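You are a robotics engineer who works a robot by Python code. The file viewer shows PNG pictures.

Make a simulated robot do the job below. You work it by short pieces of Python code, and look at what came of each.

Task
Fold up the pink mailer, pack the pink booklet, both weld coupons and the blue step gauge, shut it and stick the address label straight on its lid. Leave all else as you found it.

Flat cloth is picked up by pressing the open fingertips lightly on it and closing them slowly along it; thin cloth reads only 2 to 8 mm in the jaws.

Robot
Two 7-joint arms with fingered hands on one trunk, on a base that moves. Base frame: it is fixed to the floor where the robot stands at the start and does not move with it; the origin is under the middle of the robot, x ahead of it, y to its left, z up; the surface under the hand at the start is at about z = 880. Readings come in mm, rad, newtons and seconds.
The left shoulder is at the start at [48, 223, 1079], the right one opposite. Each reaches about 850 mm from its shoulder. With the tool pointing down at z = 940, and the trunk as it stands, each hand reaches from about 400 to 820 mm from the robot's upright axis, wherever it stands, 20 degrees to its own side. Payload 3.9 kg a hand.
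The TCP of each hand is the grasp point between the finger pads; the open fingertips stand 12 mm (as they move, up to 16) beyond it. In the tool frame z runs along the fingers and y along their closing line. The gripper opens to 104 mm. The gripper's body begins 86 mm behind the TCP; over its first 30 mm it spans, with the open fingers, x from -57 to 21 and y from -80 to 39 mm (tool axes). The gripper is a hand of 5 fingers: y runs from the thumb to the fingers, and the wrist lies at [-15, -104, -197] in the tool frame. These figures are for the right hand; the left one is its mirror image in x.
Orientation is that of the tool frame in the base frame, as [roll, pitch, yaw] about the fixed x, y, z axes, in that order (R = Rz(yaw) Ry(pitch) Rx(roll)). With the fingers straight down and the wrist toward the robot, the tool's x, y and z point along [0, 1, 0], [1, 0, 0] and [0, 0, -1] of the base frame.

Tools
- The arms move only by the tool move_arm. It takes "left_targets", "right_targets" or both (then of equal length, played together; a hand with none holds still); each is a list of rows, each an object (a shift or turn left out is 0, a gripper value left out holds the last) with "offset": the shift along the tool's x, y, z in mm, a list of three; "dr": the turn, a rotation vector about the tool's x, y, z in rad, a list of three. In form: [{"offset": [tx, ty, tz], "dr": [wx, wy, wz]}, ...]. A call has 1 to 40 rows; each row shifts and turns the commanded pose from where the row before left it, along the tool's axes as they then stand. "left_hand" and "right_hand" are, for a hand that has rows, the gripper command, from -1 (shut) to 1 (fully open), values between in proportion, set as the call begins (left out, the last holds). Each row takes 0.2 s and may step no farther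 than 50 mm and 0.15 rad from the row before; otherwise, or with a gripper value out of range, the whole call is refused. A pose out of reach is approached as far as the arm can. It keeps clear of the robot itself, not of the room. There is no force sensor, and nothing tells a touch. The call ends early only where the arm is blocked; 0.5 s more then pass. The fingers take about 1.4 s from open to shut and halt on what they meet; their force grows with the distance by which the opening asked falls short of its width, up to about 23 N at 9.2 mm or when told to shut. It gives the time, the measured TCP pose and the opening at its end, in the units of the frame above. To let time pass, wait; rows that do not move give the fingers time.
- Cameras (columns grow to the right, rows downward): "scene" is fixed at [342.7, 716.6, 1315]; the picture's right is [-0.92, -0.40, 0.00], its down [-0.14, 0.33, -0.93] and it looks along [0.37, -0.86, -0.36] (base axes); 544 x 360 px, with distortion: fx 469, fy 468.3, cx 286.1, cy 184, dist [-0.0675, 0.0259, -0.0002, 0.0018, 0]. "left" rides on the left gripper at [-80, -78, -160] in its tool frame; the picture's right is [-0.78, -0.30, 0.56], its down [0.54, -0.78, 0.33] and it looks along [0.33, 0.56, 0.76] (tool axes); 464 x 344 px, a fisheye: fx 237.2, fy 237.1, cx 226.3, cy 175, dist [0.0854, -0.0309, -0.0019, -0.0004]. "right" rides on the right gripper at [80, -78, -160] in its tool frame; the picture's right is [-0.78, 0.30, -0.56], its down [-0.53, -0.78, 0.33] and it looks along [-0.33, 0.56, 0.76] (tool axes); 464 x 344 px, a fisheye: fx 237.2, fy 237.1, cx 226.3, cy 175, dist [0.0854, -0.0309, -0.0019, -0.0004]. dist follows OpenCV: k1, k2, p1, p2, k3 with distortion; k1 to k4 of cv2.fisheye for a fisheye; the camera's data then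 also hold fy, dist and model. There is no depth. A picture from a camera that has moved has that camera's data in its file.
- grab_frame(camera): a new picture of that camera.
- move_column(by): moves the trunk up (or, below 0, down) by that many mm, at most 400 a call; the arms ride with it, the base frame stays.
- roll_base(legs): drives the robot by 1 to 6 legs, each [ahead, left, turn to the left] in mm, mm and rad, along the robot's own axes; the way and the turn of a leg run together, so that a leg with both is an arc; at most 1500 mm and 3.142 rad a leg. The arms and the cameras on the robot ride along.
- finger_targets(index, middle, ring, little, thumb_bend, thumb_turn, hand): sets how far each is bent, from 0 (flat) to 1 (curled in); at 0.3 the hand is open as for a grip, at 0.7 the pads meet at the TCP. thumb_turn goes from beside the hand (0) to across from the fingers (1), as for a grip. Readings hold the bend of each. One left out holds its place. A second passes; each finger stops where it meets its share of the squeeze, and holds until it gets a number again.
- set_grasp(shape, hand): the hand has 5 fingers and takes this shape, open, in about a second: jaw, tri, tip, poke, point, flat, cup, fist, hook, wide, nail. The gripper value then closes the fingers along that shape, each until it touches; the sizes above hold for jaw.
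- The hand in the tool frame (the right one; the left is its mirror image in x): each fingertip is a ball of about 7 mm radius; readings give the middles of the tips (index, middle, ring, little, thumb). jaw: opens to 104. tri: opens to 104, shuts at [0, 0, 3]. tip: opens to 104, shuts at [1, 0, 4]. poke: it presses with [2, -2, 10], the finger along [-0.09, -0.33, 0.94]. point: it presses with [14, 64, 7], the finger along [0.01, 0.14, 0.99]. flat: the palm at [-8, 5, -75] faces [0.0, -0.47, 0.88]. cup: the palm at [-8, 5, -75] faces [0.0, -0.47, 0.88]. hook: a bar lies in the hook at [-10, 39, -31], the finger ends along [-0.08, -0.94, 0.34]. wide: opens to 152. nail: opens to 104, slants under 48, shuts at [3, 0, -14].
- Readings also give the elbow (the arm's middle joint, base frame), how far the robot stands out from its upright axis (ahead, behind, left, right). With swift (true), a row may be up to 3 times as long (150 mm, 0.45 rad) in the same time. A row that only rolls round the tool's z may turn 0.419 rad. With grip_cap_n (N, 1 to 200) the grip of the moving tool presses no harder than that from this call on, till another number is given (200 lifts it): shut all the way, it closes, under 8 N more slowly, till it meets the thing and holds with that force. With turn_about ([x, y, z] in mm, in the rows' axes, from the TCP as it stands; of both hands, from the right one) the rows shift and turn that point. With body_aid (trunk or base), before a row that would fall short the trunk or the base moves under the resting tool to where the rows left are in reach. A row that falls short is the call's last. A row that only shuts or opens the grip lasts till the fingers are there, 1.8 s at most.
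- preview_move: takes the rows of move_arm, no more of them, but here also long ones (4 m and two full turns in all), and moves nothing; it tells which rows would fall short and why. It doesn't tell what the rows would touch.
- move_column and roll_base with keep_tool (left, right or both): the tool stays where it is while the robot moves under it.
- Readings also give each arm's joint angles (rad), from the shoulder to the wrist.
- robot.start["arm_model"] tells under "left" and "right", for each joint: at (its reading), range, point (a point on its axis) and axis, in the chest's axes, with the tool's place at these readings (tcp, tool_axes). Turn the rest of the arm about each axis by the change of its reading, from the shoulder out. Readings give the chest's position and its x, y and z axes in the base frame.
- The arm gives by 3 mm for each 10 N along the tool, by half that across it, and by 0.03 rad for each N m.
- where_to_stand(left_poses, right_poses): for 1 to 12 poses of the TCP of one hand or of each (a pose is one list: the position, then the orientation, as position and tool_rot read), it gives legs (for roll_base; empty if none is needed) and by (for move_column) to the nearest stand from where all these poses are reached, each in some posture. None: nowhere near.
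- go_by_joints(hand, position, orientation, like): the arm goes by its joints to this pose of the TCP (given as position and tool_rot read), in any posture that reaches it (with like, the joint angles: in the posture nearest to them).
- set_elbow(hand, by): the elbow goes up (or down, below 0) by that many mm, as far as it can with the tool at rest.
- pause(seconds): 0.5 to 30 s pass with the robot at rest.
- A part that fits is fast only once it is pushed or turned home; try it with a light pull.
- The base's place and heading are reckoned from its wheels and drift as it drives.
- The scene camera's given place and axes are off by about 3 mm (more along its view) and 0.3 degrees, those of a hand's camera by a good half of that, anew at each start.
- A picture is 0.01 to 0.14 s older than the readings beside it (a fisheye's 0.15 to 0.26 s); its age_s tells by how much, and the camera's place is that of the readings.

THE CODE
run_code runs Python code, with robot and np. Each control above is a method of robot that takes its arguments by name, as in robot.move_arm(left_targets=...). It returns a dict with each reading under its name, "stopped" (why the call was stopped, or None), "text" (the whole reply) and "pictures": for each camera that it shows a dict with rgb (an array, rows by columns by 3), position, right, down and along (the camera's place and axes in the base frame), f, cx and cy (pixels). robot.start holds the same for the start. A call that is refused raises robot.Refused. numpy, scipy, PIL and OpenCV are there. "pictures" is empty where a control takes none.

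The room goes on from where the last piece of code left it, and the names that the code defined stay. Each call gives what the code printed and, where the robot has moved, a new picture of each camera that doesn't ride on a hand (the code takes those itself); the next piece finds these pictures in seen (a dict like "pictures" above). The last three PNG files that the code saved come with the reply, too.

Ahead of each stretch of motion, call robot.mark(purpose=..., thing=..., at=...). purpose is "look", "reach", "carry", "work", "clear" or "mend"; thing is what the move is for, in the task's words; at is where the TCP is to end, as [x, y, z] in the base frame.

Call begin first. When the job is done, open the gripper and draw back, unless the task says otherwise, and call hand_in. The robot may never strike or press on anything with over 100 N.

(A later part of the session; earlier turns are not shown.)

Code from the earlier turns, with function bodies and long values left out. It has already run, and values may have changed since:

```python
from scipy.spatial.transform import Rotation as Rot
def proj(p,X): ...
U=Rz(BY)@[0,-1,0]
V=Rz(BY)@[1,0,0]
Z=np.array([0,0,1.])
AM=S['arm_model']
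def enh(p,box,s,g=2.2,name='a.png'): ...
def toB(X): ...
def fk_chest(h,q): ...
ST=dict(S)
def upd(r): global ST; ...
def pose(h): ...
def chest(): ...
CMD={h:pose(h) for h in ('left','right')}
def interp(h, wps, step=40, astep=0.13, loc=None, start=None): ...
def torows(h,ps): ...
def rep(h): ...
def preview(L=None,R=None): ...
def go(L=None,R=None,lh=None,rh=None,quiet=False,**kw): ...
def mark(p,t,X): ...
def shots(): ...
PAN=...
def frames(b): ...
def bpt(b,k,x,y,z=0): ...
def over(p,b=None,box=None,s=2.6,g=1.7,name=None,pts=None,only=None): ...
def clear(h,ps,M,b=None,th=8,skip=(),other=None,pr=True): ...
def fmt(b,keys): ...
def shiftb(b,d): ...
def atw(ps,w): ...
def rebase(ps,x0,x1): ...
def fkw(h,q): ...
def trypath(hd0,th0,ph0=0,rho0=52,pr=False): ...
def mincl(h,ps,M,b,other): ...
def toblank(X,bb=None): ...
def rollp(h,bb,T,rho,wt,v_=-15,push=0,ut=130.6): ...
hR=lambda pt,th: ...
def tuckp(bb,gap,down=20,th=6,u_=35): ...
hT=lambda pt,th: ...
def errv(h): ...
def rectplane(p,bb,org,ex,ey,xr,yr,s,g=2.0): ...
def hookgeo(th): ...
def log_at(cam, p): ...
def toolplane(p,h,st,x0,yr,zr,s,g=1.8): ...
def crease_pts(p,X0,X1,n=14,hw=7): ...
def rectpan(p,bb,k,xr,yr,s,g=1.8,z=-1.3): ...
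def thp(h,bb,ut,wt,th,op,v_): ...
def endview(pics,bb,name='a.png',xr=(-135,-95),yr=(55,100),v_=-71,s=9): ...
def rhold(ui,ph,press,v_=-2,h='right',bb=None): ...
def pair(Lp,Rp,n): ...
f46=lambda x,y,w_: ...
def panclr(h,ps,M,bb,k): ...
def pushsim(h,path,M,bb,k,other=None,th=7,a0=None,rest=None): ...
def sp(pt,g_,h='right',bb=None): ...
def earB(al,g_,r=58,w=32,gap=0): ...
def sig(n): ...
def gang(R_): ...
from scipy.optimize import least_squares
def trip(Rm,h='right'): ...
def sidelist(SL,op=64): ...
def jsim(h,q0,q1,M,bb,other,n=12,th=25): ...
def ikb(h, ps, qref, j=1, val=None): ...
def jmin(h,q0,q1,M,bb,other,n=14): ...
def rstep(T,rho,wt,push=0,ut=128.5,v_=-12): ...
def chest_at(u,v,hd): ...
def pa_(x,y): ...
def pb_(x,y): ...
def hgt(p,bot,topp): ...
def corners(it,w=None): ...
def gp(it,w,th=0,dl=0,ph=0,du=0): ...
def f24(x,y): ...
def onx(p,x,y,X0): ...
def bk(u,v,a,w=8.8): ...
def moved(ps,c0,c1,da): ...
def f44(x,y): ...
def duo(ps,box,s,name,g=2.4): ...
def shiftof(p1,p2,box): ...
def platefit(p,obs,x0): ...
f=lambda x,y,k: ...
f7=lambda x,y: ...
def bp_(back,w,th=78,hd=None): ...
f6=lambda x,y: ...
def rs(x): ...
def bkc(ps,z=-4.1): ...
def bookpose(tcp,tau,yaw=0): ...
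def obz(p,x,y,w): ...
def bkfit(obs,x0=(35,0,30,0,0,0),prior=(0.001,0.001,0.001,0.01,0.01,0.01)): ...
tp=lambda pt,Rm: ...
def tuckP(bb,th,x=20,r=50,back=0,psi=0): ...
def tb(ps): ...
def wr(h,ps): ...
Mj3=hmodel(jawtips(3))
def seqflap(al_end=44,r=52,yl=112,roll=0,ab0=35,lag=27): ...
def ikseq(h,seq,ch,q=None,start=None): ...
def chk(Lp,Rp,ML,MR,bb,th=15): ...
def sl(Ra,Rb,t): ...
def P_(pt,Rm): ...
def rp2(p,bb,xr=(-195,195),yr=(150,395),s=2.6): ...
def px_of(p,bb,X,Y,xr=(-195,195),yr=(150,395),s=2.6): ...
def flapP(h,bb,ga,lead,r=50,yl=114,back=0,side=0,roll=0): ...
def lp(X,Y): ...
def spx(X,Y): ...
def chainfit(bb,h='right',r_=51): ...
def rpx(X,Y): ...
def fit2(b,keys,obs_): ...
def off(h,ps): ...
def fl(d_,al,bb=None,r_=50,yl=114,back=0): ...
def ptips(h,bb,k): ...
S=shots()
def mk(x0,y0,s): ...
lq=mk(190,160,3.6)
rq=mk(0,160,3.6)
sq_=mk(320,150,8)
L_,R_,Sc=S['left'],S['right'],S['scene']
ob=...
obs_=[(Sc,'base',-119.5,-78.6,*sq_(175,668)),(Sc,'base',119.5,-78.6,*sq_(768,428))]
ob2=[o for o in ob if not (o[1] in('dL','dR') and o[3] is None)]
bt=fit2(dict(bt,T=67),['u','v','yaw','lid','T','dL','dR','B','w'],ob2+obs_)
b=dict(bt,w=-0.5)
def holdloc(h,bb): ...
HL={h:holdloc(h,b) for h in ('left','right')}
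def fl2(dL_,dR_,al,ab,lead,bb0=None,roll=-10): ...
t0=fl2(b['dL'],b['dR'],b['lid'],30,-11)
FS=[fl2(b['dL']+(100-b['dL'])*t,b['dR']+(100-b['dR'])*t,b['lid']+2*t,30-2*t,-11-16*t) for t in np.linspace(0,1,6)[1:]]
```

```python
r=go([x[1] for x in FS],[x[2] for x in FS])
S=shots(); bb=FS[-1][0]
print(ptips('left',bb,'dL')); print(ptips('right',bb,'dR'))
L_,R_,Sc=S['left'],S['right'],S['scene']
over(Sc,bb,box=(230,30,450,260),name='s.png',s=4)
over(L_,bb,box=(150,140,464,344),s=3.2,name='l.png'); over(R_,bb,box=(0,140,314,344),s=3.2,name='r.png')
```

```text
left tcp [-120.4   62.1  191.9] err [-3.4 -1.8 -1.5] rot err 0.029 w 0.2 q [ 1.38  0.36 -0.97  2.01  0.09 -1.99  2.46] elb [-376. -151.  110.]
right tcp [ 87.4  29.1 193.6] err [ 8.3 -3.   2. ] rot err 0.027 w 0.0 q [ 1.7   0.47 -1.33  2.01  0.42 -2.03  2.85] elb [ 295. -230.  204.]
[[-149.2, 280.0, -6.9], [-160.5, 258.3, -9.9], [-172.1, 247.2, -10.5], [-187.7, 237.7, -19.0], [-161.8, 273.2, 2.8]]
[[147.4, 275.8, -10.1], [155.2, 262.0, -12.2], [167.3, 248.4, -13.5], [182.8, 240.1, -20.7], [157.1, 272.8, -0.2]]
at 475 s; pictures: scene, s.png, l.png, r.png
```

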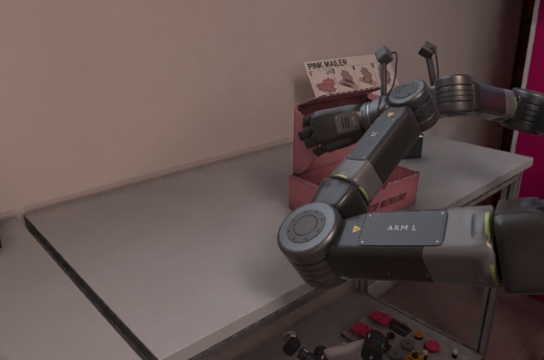

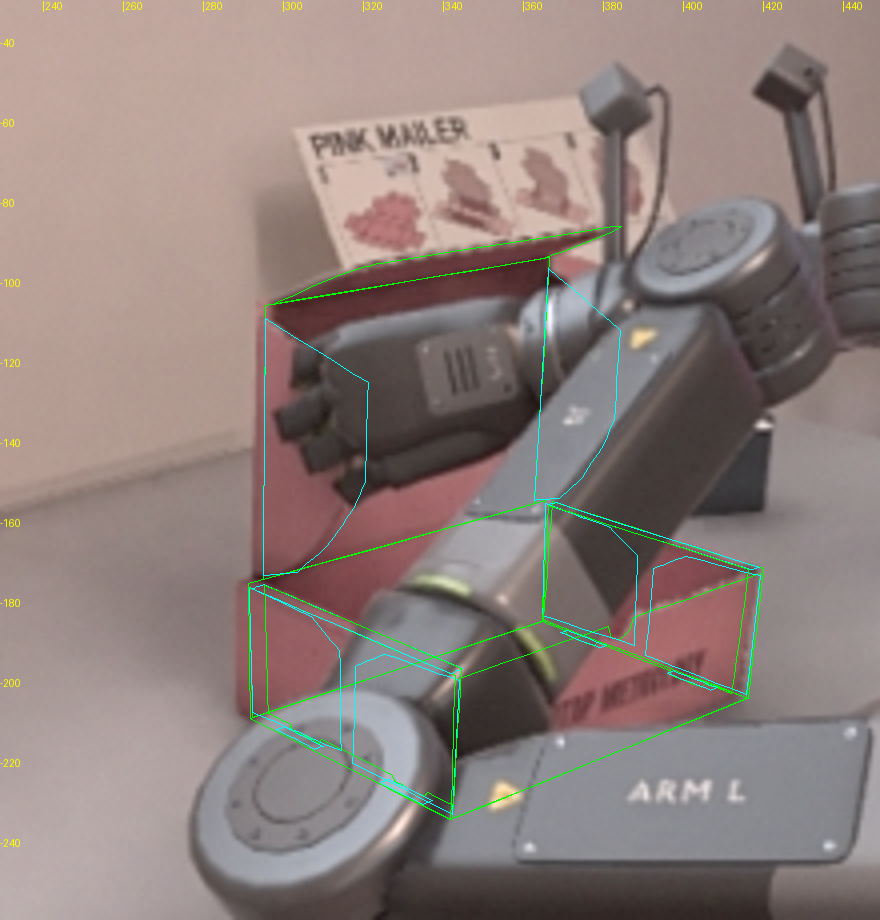

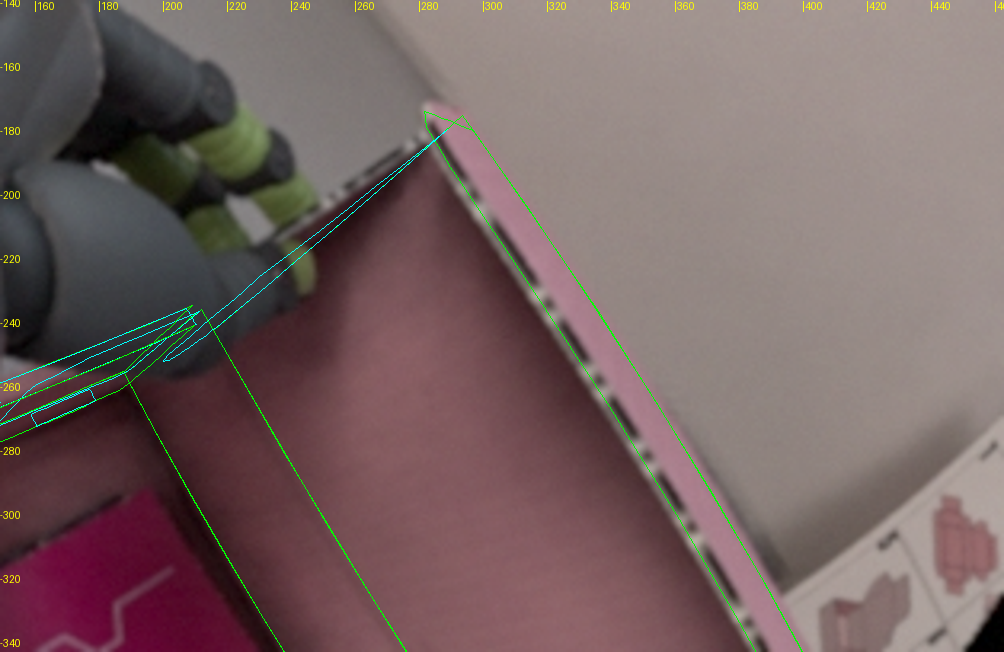

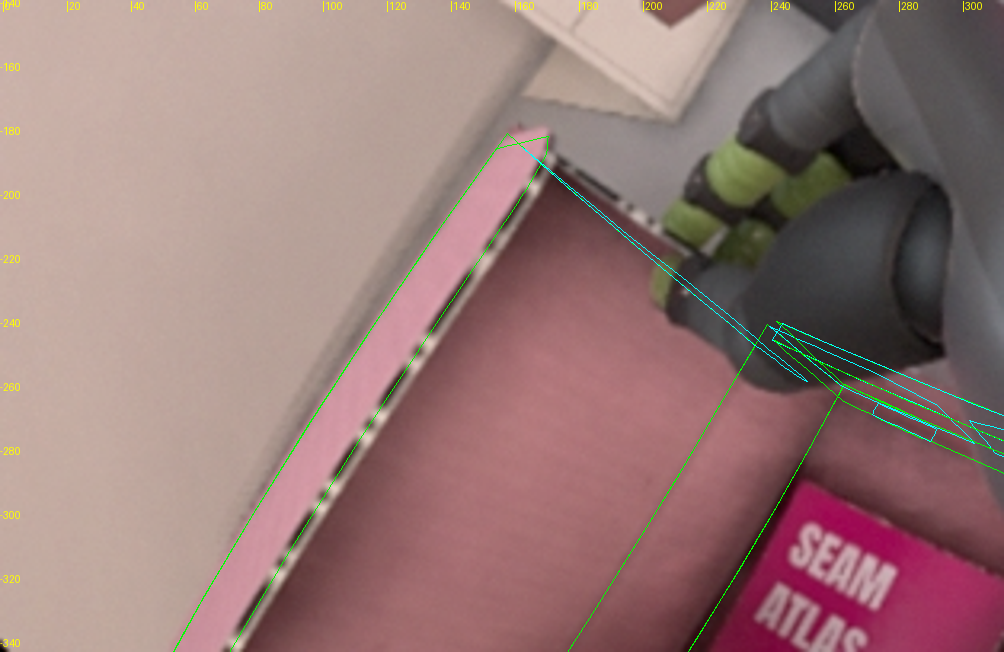

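```python
enh(L_,(205,160,305,250),9,2.2,'l.png'); enh(R_,(145,160,245,250),9,1.7,'r.png')
for d_ in (88,92,96,100):
    bq=dict(bb,dL=d_,dR=d_)
    print(d_,'L',proj(L_,np.array([bpt(bq,'dL',-176,280,-1.3),bpt(bq,'dL',-142,291.5,-1.3),bpt(bq,'dL',-108,303,-1.3)])).round(1).tolist(),'R',proj(R_,np.array([bpt(bq,'dR',176,280,-1.3),bpt(bq,'dR',142,291.5,-1.3),bpt(bq,'dR',108,303,-1.3)])).round(1).tolist())
    print('   ',ptips('left',bq,'dL')[0::4],ptips('right',bq,'dR')[0::4])
```

```text
88 L [[219.3, 209.3], [257.0, 192.9], [288.6, 178.8]] R [[234.0, 217.0], [195.8, 199.5], [163.7, 184.3]]
    [[-149.7, 280.0, 1.8], [-160.1, 273.2, 13.9]] [[148.7, 275.8, -1.7], [156.0, 272.8, 10.0]]
92 L [[222.3, 214.6], [258.5, 195.3], [288.5, 178.8]] R [[230.9, 222.4], [194.3, 201.9], [163.7, 184.3]]
    [[-149.8, 280.0, -1.1], [-160.9, 273.2, 10.2]] [[148.5, 275.8, -4.5], [156.6, 272.8, 6.6]]
96 L [[225.6, 219.9], [260.1, 197.7], [288.5, 178.8]] R [[227.5, 227.7], [192.6, 204.3], [163.8, 184.4]]
    [[-149.6, 280.0, -4.0], [-161.5, 273.2, 6.5]] [[148.1, 275.8, -7.3], [156.9, 272.8, 3.2]]
100 L [[229.3, 225.0], [261.8, 200.0], [288.4, 178.9]] R [[223.7, 232.8], [190.8, 206.7], [163.8, 184.4]]
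    [[-149.2, 280.0, -6.9], [-161.8, 273.2, 2.8]] [[147.4, 275.8, -10.1], [157.1, 272.8, -0.2]]
at 475 s; pictures: l.png, r.png
```

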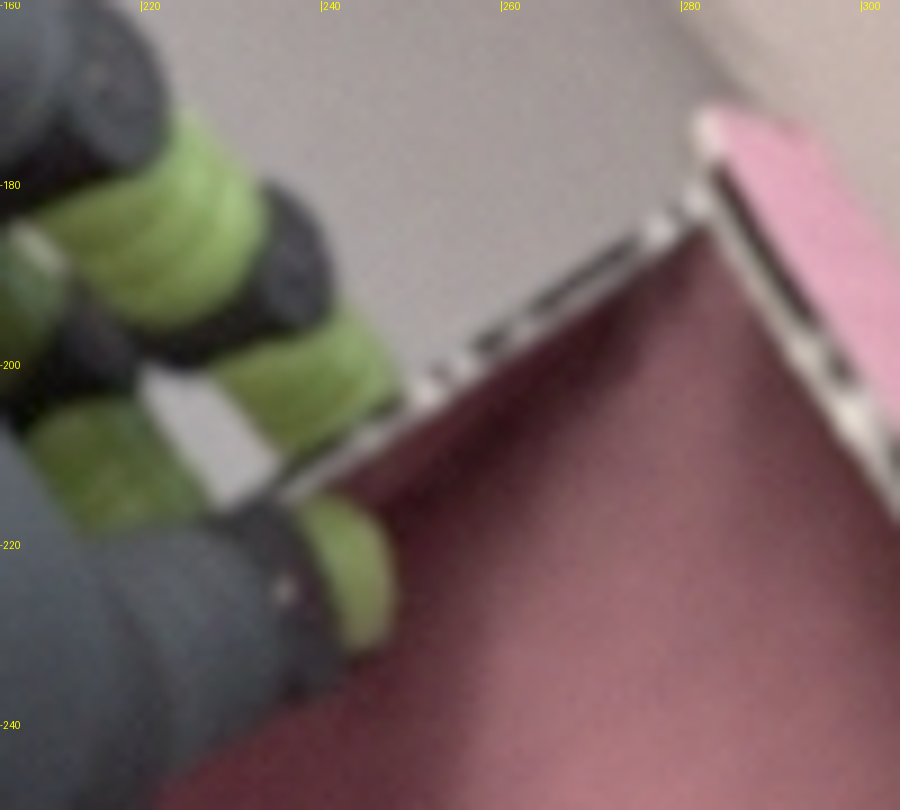

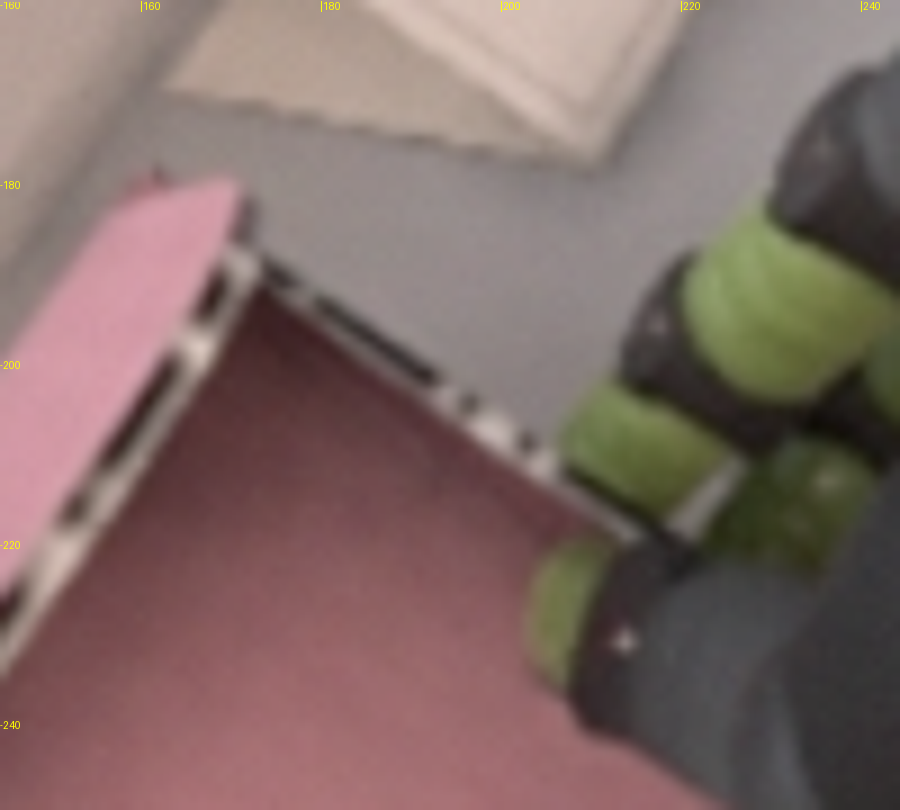

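```python
def swing(al): # al: absolute lid angle
    return fl2(100,100,al+90-b['B'],np.interp(al,[0.7,43],[28,15]),-27)
SW=[swing(a) for a in (5,10,15,20,25,30,35,39,43)]
for bb,pl,ps in SW: print(round(bb['lid']),tb(pl),tb(ps),wr('right',ps),clear('right',ps,Mj3,bb,12,other=(pl,Mj3)))
preview([x[1] for x in SW],[x[2] for x in SW])
mark('work','mailer lid',SW[-1][2][0])
r=go([x[1] for x in SW[:4]],[x[2] for x in SW[:4]])
S=shots(); bb=SW[3][0]
print(ptips('left',bb,'dL')); print(ptips('right',bb,'dR'))
L_,R_,Sc=S['left'],S['right'],S['scene']
over(Sc,bb,box=(230,30,450,260),name='s.png',s=4)
over(L_,bb,box=(150,140,464,344),s=3.2,name='l.png'); over(R_,bb,box=(0,140,314,344),s=3.2,name='r.png')
```

```text
8 [-100.   21.  189.] [ 99.  25. 187.] (array([  64., -185.,  257.]), 362) ['dR/t0 -6', 'dR/th -4']
13 [-100.   12.  183.] [ 99.  15. 182.] (array([  65., -196.,  246.]), 351) ['dR/t0 -6', 'dR/th -4']
18 [-100.    3.  177.] [ 99.   6. 175.] (array([  66., -207.,  235.]), 340) ['dR/t0 -6', 'dR/th -4']
23 [-100.   -5.  169.] [ 99.  -2. 168.] (array([  67., -217.,  222.]), 329) ['dR/t0 -6', 'dR/th -4']
28 [-100.  -12.  162.] [ 99. -10. 161.] (array([  69., -226.,  208.]), 320) ['dR/t0 -6', 'dR/th -3']
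33 [-100.  -18.  153.] [ 99. -17. 152.] (array([  70., -234.,  194.]), 312) ['dR/t0 -5', 'dR/t1 -3']
38 [-100.  -24.  144.] [ 99. -23. 143.] (array([  72., -242.,  179.]), 306) ['dR/t0 -5', 'dR/t1 -3']
42 [-100.  -28.  136.] [ 99. -28. 136.] (array([  73., -247.,  167.]), 302) ['dR/t0 -5', 'dR/t1 -3', 'oR/f3 10', 'oR/t3 11', 'sR/t3 8', 'sR/f3 9', 'iR/t3 10']
46 [-100.  -32.  129.] [ 99. -32. 128.] (array([  74., -252.,  155.]), 299) ['eFR/f3 7', 'eFR/t3 7', 'dR/t0 -5', 'dR/t1 -3', 'oR/f3 2', 'oR/t3 4', 'sR/t3 -0', 'sR/f3 0', 'iR/t3 2', 'iR/f3 5']
9 rows: right hand would fall short: row 3, 4, 5, 6, 8 (row 3: joint 6, 7 at its end (1 is at the shoulder); short by 11.0 mm and 0.035 rad; another posture of the arm reaches the last pose; with body_aid the robot looks for a place from which the rows are in reach)
left fingertips at the last pose, as now bent (base frame): [[624.0, -135.0, 1017.0], [619.0, -132.0, 994.0], [611.0, -130.0, 980.0], [601.0, -118.0, 967.0], [611.0, -141.0, 1010.0]]
right fingertips at the last pose, as now bent (base frame): [[526.0, -316.0, 1012.0], [522.0, -313.0, 997.0], [516.0, -308.0, 980.0], [502.0, -305.0, 967.0], [525.0, -301.0, 1008.0]]
left tcp [-126.7   38.9  180.1] err [-3.6  8.6 10.7] rot err 0.035 w 0.2 q [ 1.31  0.4  -1.02  2.13 -0.01 -1.99  2.55] elb [-388. -162.   92.]
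right tcp [ 82.2   9.9 183.1] err [ 9.5 13.  14.7] rot err 0.062 w 0.0 q [ 1.75  0.5  -1.45  2.1   0.43 -2.03  3.01] elb [ 306. -236.  213.]
[[-135.1, 282.3, -8.3], [-148.9, 267.3, -11.3], [-161.5, 257.8, -10.9], [-180.3, 253.7, -19.0], [-147.0, 280.6, 3.1]]
[[128.4, 279.9, -5.1], [139.5, 267.5, -6.9], [154.3, 257.5, -9.5], [172.2, 255.7, -16.2], [139.2, 279.2, 5.2]]
at 476 s; pictures: scene, s.png, l.png, r.png
```

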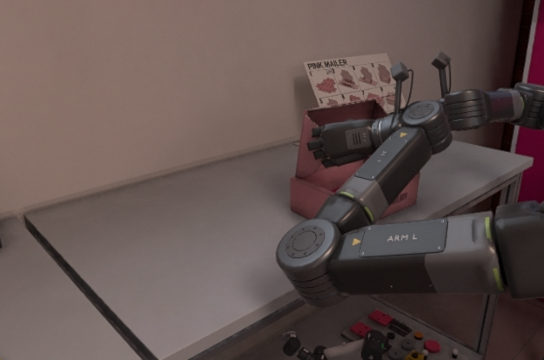

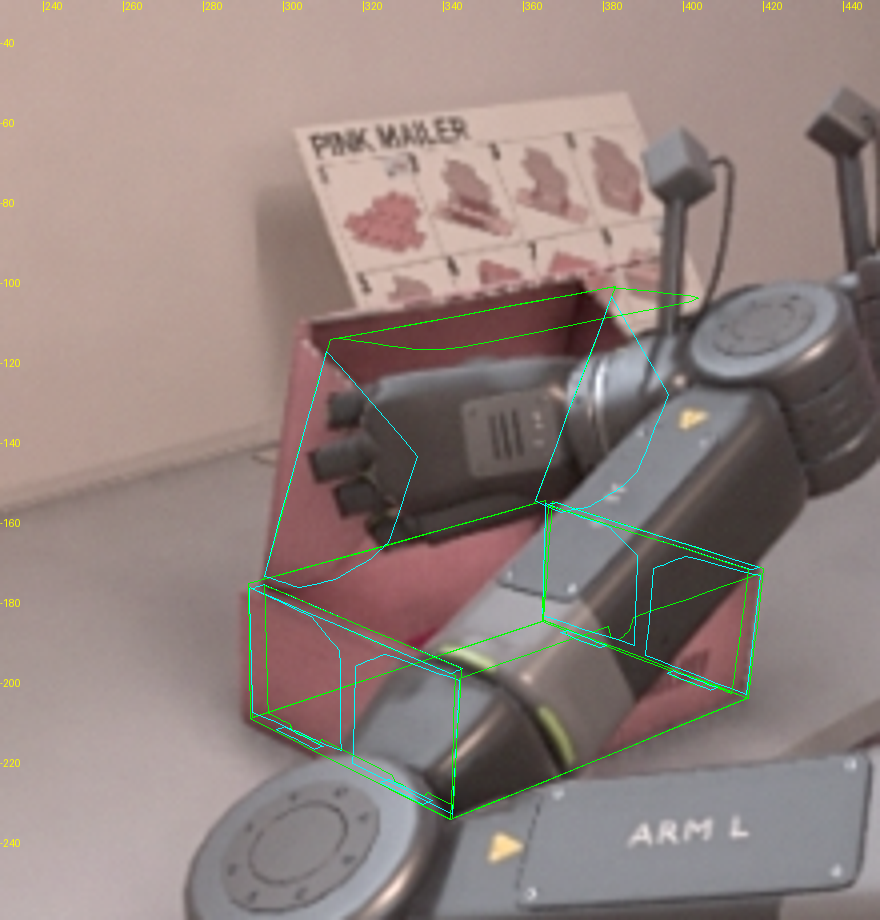

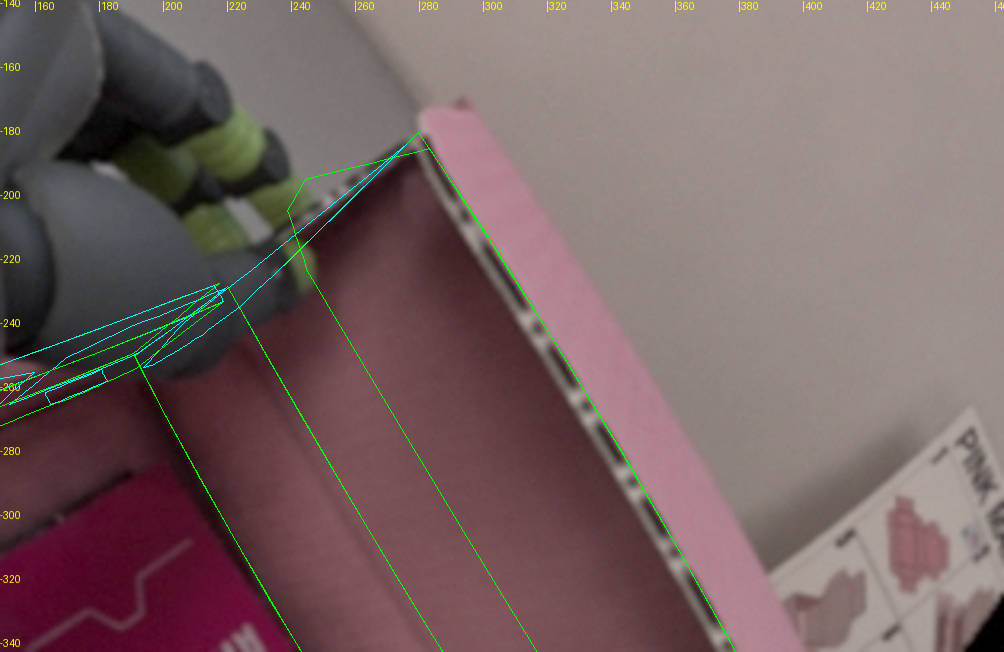

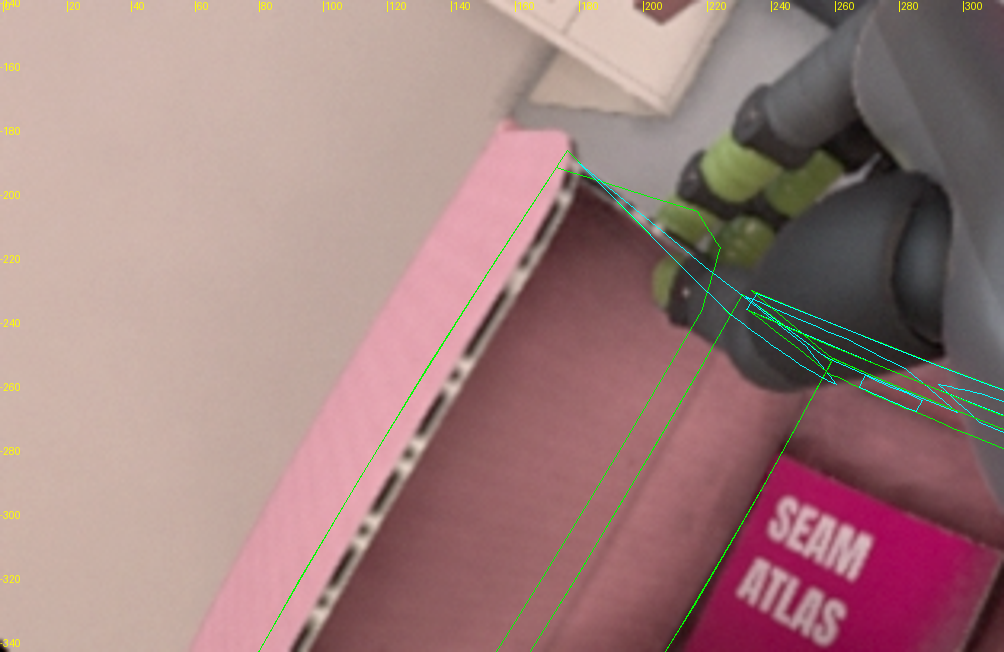

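```python
print(r['text'][:900]); print(r['stopped'])
for h,i in (('left',1),('right',2)):
    print(h,[ (np.array([(pose(h)[0]-x[i][0])@a for a in (U,V,Z)]).round(1).tolist()) for x in SW[:4]])
    q=np.array(ST[h+'_joint angles'])
    for val in (q[2],-1.0,-0.8,-0.6,-0.45,-0.3):
        qq,e=ikb(h,pose(h),q,j=2,val=val); print('  ',qq.round(2),round(e,2),toB(fkw(h,qq)[1][3]).round()); q=qq
```

```text
time_s: 475.9
left_position: [648.3, -144.2, 1060.1]
left_tool_rot: [-2.979, 1.236, 2.507]
left_width: 0.2
left_shape: jaw
left_bend: [0.67, 0.69, 0.71, 0.72, 0.7, 1.0]
left_fingertips: [[-8.4, 9.1, 4.7], [12.2, 8.2, 3.4], [27.2, 4.0, 0.9], [43.1, 3.8, -12.6], [-1.6, -5.8, 2.6]]
left_joint angles: [1.312, 0.403, -1.023, 2.135, -0.007, -1.993, 2.546]
left_elbow: [534.9, 165.2, 971.9]
right_position: [558.2, -334.9, 1063.1]
right_tool_rot: [-2.977, -1.193, -0.329]
right_width: 0.0
right_shape: jaw
right_bend: [0.69, 0.7, 0.71, 0.72, 0.69, 1.0]
right_fingertips: [[5.7, 5.5, 5.2], [-11.0, 4.4, 5.3], [-28.4, 2.0, 1.1], [-42.4, 0.7, -12.0], [0.0, -8.2, 3.0]]
right_joint angles: [1.749, 0.499, -1.454, 2.103, 0.426, -2.033, 3.014]
right_elbow: [256.7, -474.5, 1093.3]
right hand out of reach, approached as far as the arm can: row 3 (row 3: joint 6, 7 at its end (1 is at the shoulder); short by 11
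None
left [[-8.2, -16.5, -8.8], [-6.6, -7.6, -3.0], [-5.0, 0.8, 3.5], [-3.6, 8.6, 10.7]]
   [ 1.31  0.41 -1.02  2.13 -0.   -1.98  2.55] 0.0 [-392. -160.   91.]
   [ 1.29  0.39 -1.    2.13 -0.03 -1.98  2.52] 0.0 [-388. -162.   84.]
   [ 1.11  0.26 -0.8   2.13 -0.24 -1.95  2.27] 0.0 [-349. -180.   31.]
   [ 0.94  0.05 -0.6   2.13 -0.47 -1.85  1.98] 0.0 [-289. -214.  -17.]
   [ 0.81 -0.16 -0.45  2.13 -0.64 -1.72  1.75] 0.0 [-228. -252.  -40.]
   [ 0.71 -0.4  -0.31  2.13 -0.79 -1.53  1.54] 0.0 [-159. -297.  -41.]
right [[4.7, -13.3, -4.2], [6.4, -4.0, 1.3], [8.0, 4.8, 7.6], [9.5, 13.0, 14.7]]
   [ 1.75  0.51 -1.45  2.1   0.43 -2.01  3.  ] 0.55 [ 307. -239.  214.]
   [ 1.75  0.51 -1.45  2.1   0.43 -2.01  3.  ] 0.59 [ 307. -239.  214.]
   [ 1.75  0.51 -1.45  2.1   0.43 -2.01  3.  ] 0.61 [ 307. -239.  214.]
   [ 1.74  0.51 -1.45  2.1   0.43 -2.01  3.  ] 0.62 [ 307. -239.  214.]
   [ 1.74  0.51 -1.45  2.1   0.43 -2.01  3.  ] 0.63 [ 307. -239.  213.]
   [ 1.74  0.51 -1.44  2.1   0.42 -2.01  3.  ] 0.68 [ 308. -239.  212.]
at 476 s; pictures: none, as the robot has not moved
```

```python
print(r['text'][r['text'].find('right hand out'):])
def peak6(h,ps,ch=None):
    cp,cR=ch or chest(); q=np.array(ST[h+'_joint angles']); rg=np.array(AM[h]['range'])*1.3
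    def rs(q):
        P_,Rr,_,_=fk_chest(h,q); return np.r_[(cp+cR@P_-ps[0])/5,Rot.from_matrix((cR@Rr).T@ps[1]).as_rotvec()*50,q[4]*10]
    s=least_squares(rs,q); return s.x.round(2)
pr=pose('right')
print(peak6('right',pr),peak6('left',pose('left')))
for nm,ax in (('x',0),('y',1),('z',2)):
    for a in (-8,8):
        v=np.zeros(3); v[ax]=np.radians(a); ps=(pr[0],pr[1]@Rot.from_rotvec(v).as_matrix()); print(nm,a,peak6('right',ps),wr('right',ps))
for dv,dz in [(-60,0),(-100,0),(0,80),(0,140)]:
    ch=chest_at(-97+dv*0.117,-537+dv,-6.7); ch=(ch[0]+[0,0,dz],ch[1]); print(dv,dz,peak6('right',pr,ch))
print([round(float(peak6('right',x[2])[5]),2) for x in SW])
```

```text
right hand out of reach, approached as far as the arm can: row 3 (row 3: joint 6, 7 at its end (1 is at the shoulder); short by 11.0 mm and 0.035 rad)
left joints allow a turn about the tool's z of: [6.283, -0.349]
right joints allow a turn about the tool's z of: [0.0, -3.142]
trunk travel left (down, up): [-200.0, 191.0]
robot x, y, heading: [89.8, 0.1, -0.421]
stands out: [587.0, 414.0, 408.0, 426.0]
chest position: [100.8, -5.3, 1082.7]
chest axes: [[0.9034, -0.4081, -0.132], [0.4117, 0.9113, 0.0002], [0.1202, -0.0545, 0.9913]]
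[ 1.35  0.38 -1.02  2.1   0.   -2.12  2.55] [ 1.32  0.41 -1.03  2.13  0.   -1.98  2.55]
x -8 [ 1.45  0.33 -1.15  2.02 -0.   -2.24  2.64] (array([  38., -192.,  243.]), 371)
x 8 [ 1.22  0.39 -0.85  2.16 -0.   -1.99  2.42] (array([  99., -201.,  250.]), 333)
y -8 [ 1.31  0.29 -0.89  2.05 -0.   -2.19  2.35] (array([  66., -188.,  273.]), 363)
y 8 [ 1.43  0.45 -1.21  2.13 -0.   -2.06  2.8 ] (array([  68., -205.,  220.]), 341)
z -8 [ 1.4   0.44 -1.13  2.12 -0.   -2.07  2.53] (array([  72., -202.,  234.]), 342)
z 8 [ 1.31  0.32 -0.93  2.07 -0.   -2.16  2.59] (array([  66., -193.,  261.]), 357)
-60 0 [ 1.37  0.35 -1.01  1.88 -0.   -1.93  2.53]
-100 0 [ 1.39  0.32 -1.    1.73 -0.   -1.81  2.52]
0 80 [ 1.31  0.47 -1.27  2.11  0.   -2.03  2.81]
0 140 [ 1.33  0.5  -1.48  2.07 -0.   -1.96  3.02]
[-2.09, -2.09, -2.1, -2.1, -2.1, -2.1, -2.1, -2.1, -2.1]
at 476 s; pictures: none, as the robot has not moved
```

```python
import re,ast
def cmd_from_preview():
    z=[{'offset':[0,0,0],'dr':[0,0,0]}]
    r=robot.preview_move(left_targets=z,right_targets=z); t=r['text']; out={}
    for h in ('left','right'):
        m=re.search(h+r' fingertips at the last pose[^\[]*(\[\[.*?\]\])',t); out[h]=np.array(ast.literal_eval(m.group(1)))
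    return out,t
o,t=cmd_from_preview(); print(t[:200])
for h,i in (('left',1),('right',2)):
    ft=np.array(ST[h+'_fingertips'])
    for nm,ps in (('meas',pose(h)),('row3',SW[2][i]),('row4',SW[3][i])):
        d=o[h]-(ps[0]+ft@ps[1].T); print(h,nm,d.mean(0).round(1),np.abs(d-d.mean(0)).max().round(1))
```

```text
every row is in reach
left fingertips at the last pose, as now bent (base frame): [[656.0, -150.0, 1060.0], [649.0, -146.0, 1042.0], [640.0, -144.0, 1029.0], [627.0, -130.0, 1019.0], [642.0, -158.0, 1
left meas [-4.3 -7.1 -5.1] 1.6
left row3 [-1.9 -2.7 -1.7] 1.0
left row4 [ 4.8 -6.1  5.7] 1.5
right meas [ 3.8  3.2 -2.5] 0.6
right row3 [ 5.6 -5.7  5.2] 0.7
right row4 [12.6 -9.5 12.4] 1.1
at 476 s; pictures: scene
```

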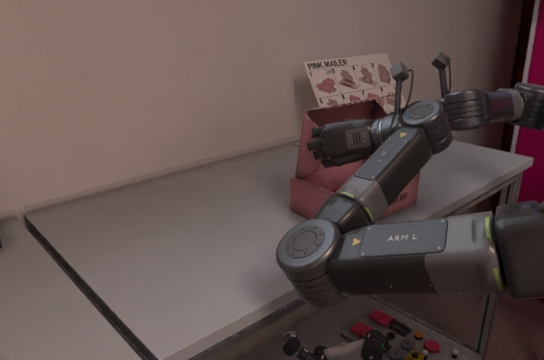

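```python
def ptip(h,offv,dr=(0,0,0)):
    t=robot.preview_move(**{h+'_targets':[{'offset':[float(a) for a in offv],'dr':[float(a) for a in dr]}]})['text']
    m=re.search(h+r' fingertips at the last pose[^\[]*(\[\[.*?\]\])',t)
    return np.array(ast.literal_eval(m.group(1))),t.startswith('every')
def syncp(h,L=120):
    ft=np.array(ST[h+'_fingertips']); A=[];B_=[]
    for o in [(0,0,0),(0,0,L),(0,L,0),(L,0,0),(-L,0,0),(0,-L/2,0),(0,0,-L/2),(0,L,L),(0,0,L/2),(0,L/2,0)]:
        X,ok=ptip(h,o)
        if ok or not any(o): A.append(ft+o); B_.append(X)
    A=np.vstack(A); B_=np.vstack(B_)
    def rs(x): return np.r_[(A@(pose(h)[1]@Rot.from_rotvec(x[3:]).as_matrix()).T+x[:3]-B_).ravel(),x[3:]*5]
    s=least_squares(rs,np.r_[pose(h)[0],0,0,0]); new=(s.x[:3],pose(h)[1]@Rot.from_rotvec(s.x[3:]).as_matrix())
    d=new[0]-CMD[h][0]; e=pose(h)[0]-new[0]
    print(h,'n',len(A)//5,'res',np.abs(s.fun).max().round(1),'cmd shift',np.array([d@U,d@V,d[2]]).round(1),'rot',np.degrees(Rot.from_matrix(CMD[h][1].T@new[1]).as_rotvec()).round(1),'true err',np.array([e@U,e@V,e[2]]).round(1),np.degrees(-s.x[3:]).round(1))
    CMD[h]=new
CMD['left']=SW[2][1]; CMD['right']=SW[2][2]
syncp('left'); syncp('right')
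```

```text
left n 10 res 1.0 cmd shift [ 3.1 -0.8 -1.7] rot [0.1 0.1 0.1] true err [-8.1  1.7  5.2] [-1.7 -1.1 -0.2]
right n 7 res 1.0 cmd shift [3.8 7.3 4.9] rot [ 0.1 -1.5  0.1] true err [ 4.2 -2.5  2.7] [-1.4  0.1  0.3]
at 476 s; pictures: scene
```

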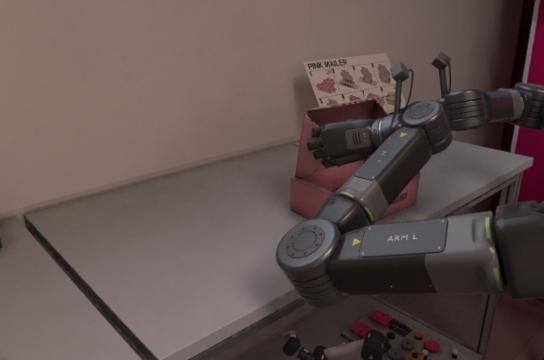

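```python
Rn=CMD['right'][1]@Rot.from_rotvec(np.radians([6,3,-6])).as_matrix()
ps=(CMD['right'][0],Rn); print(peak6('right',ps))
Rp=interp('right',[ps],astep=0.09)
t=robot.preview_move(right_targets=torows('right',Rp))['text']; print(t[:150])
if t.startswith('every'):
    mark('mend','mailer lid',ps[0])
    r=go(None,Rp)
    r=upd(robot.set_elbow(hand='right',by=-220)); print(r['text'][:200]); rep('right')
```

```text
[ 1.31  0.48 -1.04  2.18  0.   -1.92  2.53]
every row is in reach
right fingertips at the last pose, as now bent (base frame): [[568.0, -337.0, 1064.0], [563.0, -336.0, 1048.0], [554.0, -333.0, 
right tcp [ 85.1   9.3 181.8] err [ 7.2 -3.2  1.4] rot err 0.038 w 0.0 q [ 1.7   0.59 -1.45  2.18  0.3  -1.91  2.93] elb [ 329. -251.  198.]
time_s: 478.8
left_position: [647.7, -142.6, 1058.5]
left_tool_rot: [-2.984, 1.231, 2.506]
left_width: 0.2
left_shape: jaw
left_bend: [0.68, 0.69, 0.71, 0.72, 0.7, 1.0]
left_fingertips: [[-6.8, 9.4, 4
right tcp [ 83.8  11.1 182.4] err [ 5.8 -1.3  2. ] rot err 0.028 w 0.0 q [ 0.92  0.11 -0.58  2.18 -0.45 -1.82  1.94] elb [ 184. -274.  -18.]
at 479 s; pictures: scene
```

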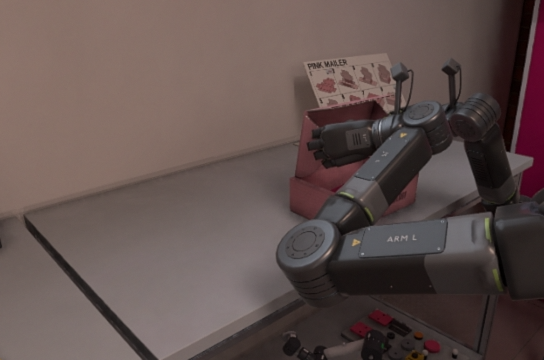

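```python
r=upd(robot.set_elbow(hand='left',by=-110)); rep('left')
syncp('left'); syncp('right')
S=shots(); L_,R_,Sc=S['left'],S['right'],S['scene']
bb=dict(b,lid=15,dL=95,dR=95)
over(Sc,bb,box=(260,70,450,250),name='s.png',s=5)
enh(L_,(150,150,420,344),3.6,2.2,'l.png'); enh(R_,(40,150,310,344),3.6,1.6,'r.png')
```

```text
left tcp [-127.7   37.4  178.4] err [-9.1  0.2  3.5] rot err 0.036 w 0.2 q [ 0.95  0.07 -0.62  2.14 -0.46 -1.88  2.  ] elb [-294. -210.  -16.]
left n 10 res 0.8 cmd shift [-0.2 -0.3  0.3] rot [ 0.  -0.   0.1] true err [-8.9  0.5  3.2] [-1.9 -0.6 -0.3]
right n 10 res 1.0 cmd shift [-0.2 -0.3 -0.2] rot [ 0.  -0.  -0.1] true err [ 7.7 -1.3  2. ] [-1.6 -0.   0.8]
at 480 s; pictures: scene, s.png, l.png, r.png
```

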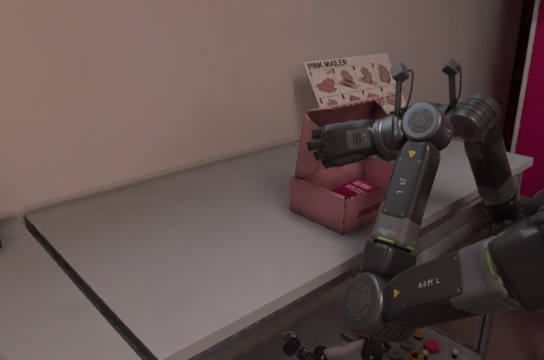

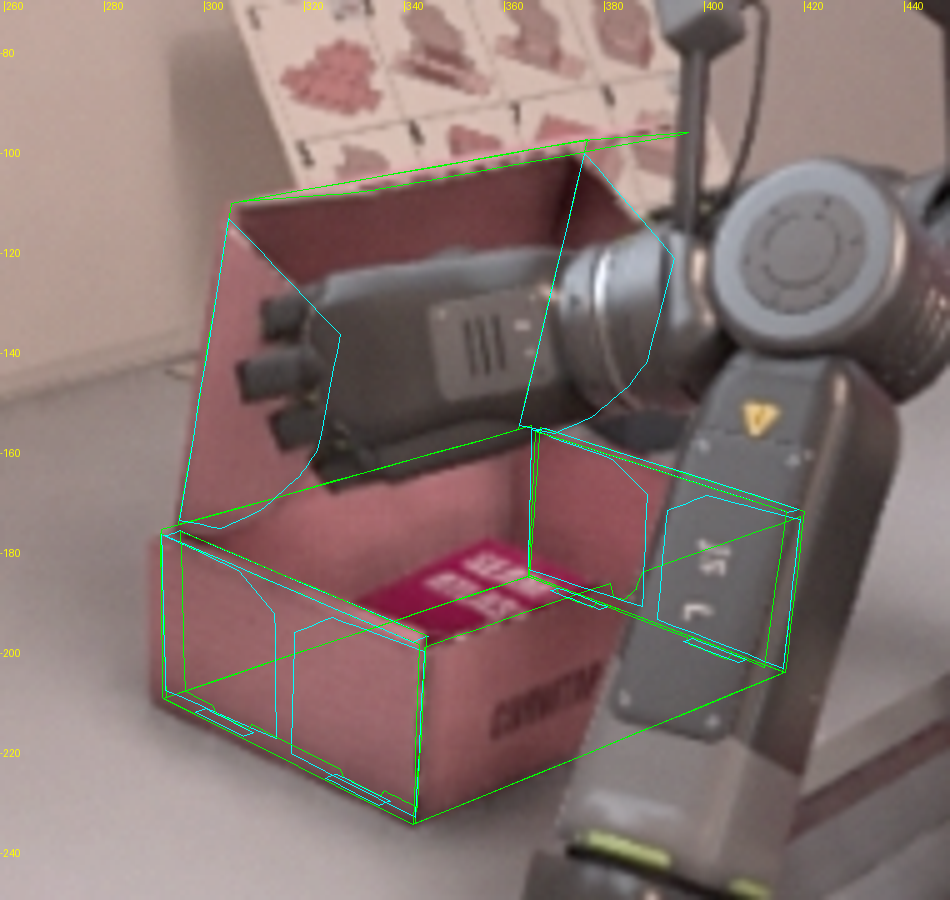

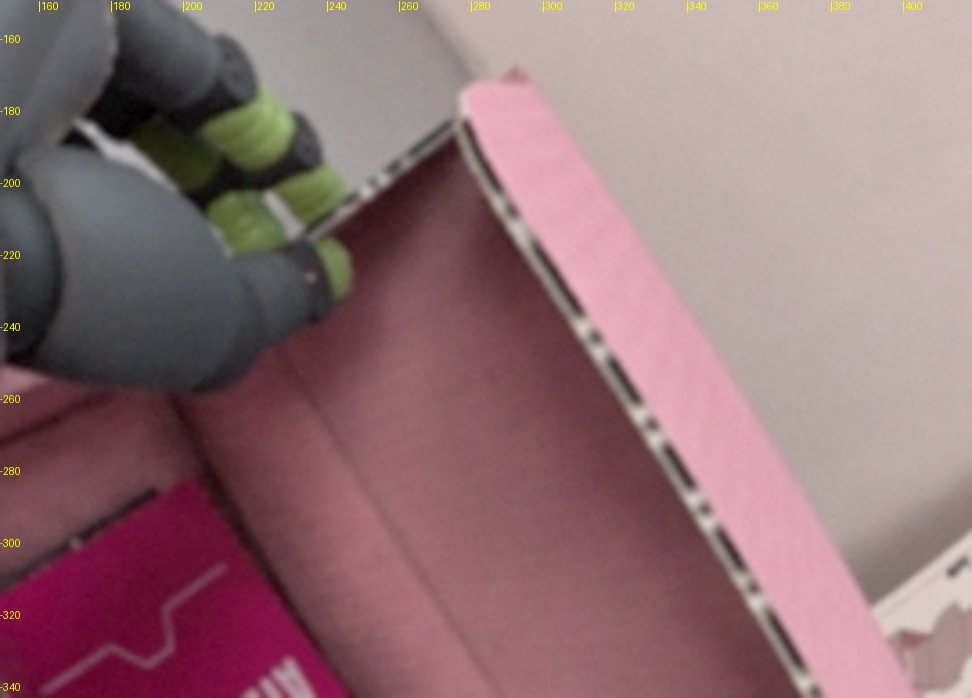

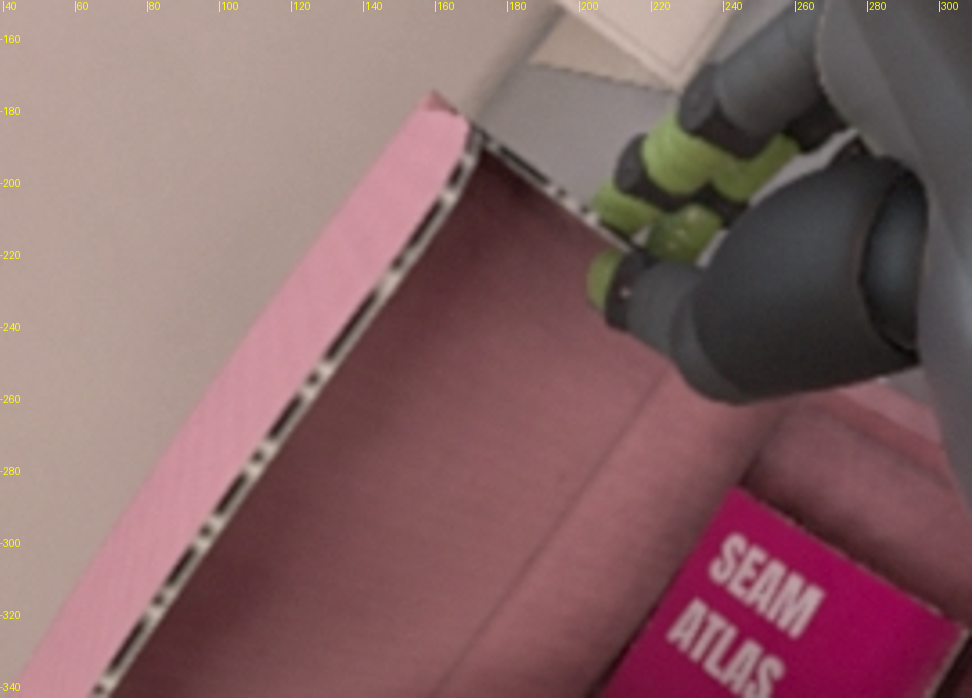

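```python
def fit2(b,keys,obs_,pw=0.02):
    def rs(x):
        bb=dict(b); bb.update(zip(keys,x)); Fm=frames(bb); r=[]
        for p,k,x_,y_,a,c in obs_:
            if isinstance(x_,tuple): L=np.linspace(x_,y_,80)
            elif y_ is not None and x_ is not None: r+=list(proj(p,Fm[k][0]@[x_,y_,0]+Fm[k][1])[0]-[a,c]); continue
            else:
                Pp=np.array(PAN[k][2],float); t=np.linspace(Pp[:,1].min()-10,Pp[:,1].max()+10,80) if y_ is None else np.linspace(Pp[:,0].min()-10,Pp[:,0].max()+10,80)
                L=np.c_[np.full(80,x_),t,np.zeros(80)] if y_ is None else np.c_[t,np.full(80,y_),np.zeros(80)]
            P=proj(p,L@Fm[k][0].T+Fm[k][1]); i=min(78,np.argmin(np.linalg.norm(P-[a,c],axis=1))); d=P[i+1]-P[i]; d/=np.linalg.norm(d); r.append(d[0]*(c-P[i][1])-d[1]*(a-P[i][0]))
        return np.r_[r,(x-[b[k] for k in keys])*pw]
    s=least_squares(rs,[b[k] for k in keys]); bb=dict(b); bb.update(zip(keys,s.x)); print(fmt(bb,keys),s.fun[:-len(keys)].round(1).tolist()); return bb
EL=((-108,303,-1.3),(-176,280,-1.3)); ER=((108,303,-1.3),(176,280,-1.3))
lq=mk(150,150,3.6); rq=mk(40,150,3.6); sq_=mk(260,70,5)
ob=[(L_,'lid',None,157.6,*lq(330,425)),(L_,'lid',None,157.6,*lq(460,640)),(L_,'lid',-108,309.6,*lq(517,76)),(L_,'base',None,78.6,*lq(190,430)),(L_,'T',None,380,*lq(690,508)),(L_,'T',None,380,*lq(545,272)),(L_,'dL',*EL,*lq(440,135)),(L_,'dL',*EL,*lq(320,228)),
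    (R_,'lid',None,157.6,*rq(630,415)),(R_,'lid',None,157.6,*rq(490,615)),(R_,'lid',108,309.6,*rq(432,100)),(R_,'base',None,78.6,*rq(760,450)),(R_,'T',None,380,*rq(215,545)),(R_,'T',None,380,*rq(400,280)),(R_,'dR',*ER,*rq(500,152)),(R_,'dR',*ER,*rq(630,243)),
    (Sc,'base',-119.5,-78.6,*sq_(421,820))]
bt=fit2(bb,['u','v','yaw','lid','T','dL','dR','B'],ob)
print(ptips('left',bt,'dL')); print(ptips('right',bt,'dR'))
over(L_,bt,box=(150,150,420,344),s=3.6,name='l.png'); over(R_,bt,box=(40,150,310,344),s=3.6,name='r.png'); over(Sc,bt,box=(260,70,450,250),name='s.png',s=5)
```

```text
{'u': -25.2, 'v': 19.5, 'yaw': -8.4, 'lid': 10.3, 'T': 65.4, 'dL': 98.3, 'dR': 91.8, 'B': 91.6} [0.4, 1.3, 0.7, 0.5, 0.8, -0.7, -1.8, 0.1, -0.0, -1.5, -0.3, -0.3, 0.8, -0.9, 2.2, 0.3, 0.5, -0.1, -0.6, 1.0]
[[-148.4, 272.8, -8.9], [-158.5, 257.6, -10.2], [-172.5, 246.0, -9.9], [-188.9, 239.7, -18.3], [-159.4, 270.4, 3.1]]
[[144.7, 276.8, -6.5], [152.2, 261.6, -8.8], [166.9, 248.3, -8.4], [183.1, 242.1, -15.3], [154.1, 273.2, 4.4]]
at 480 s; pictures: l.png, r.png, s.png
```

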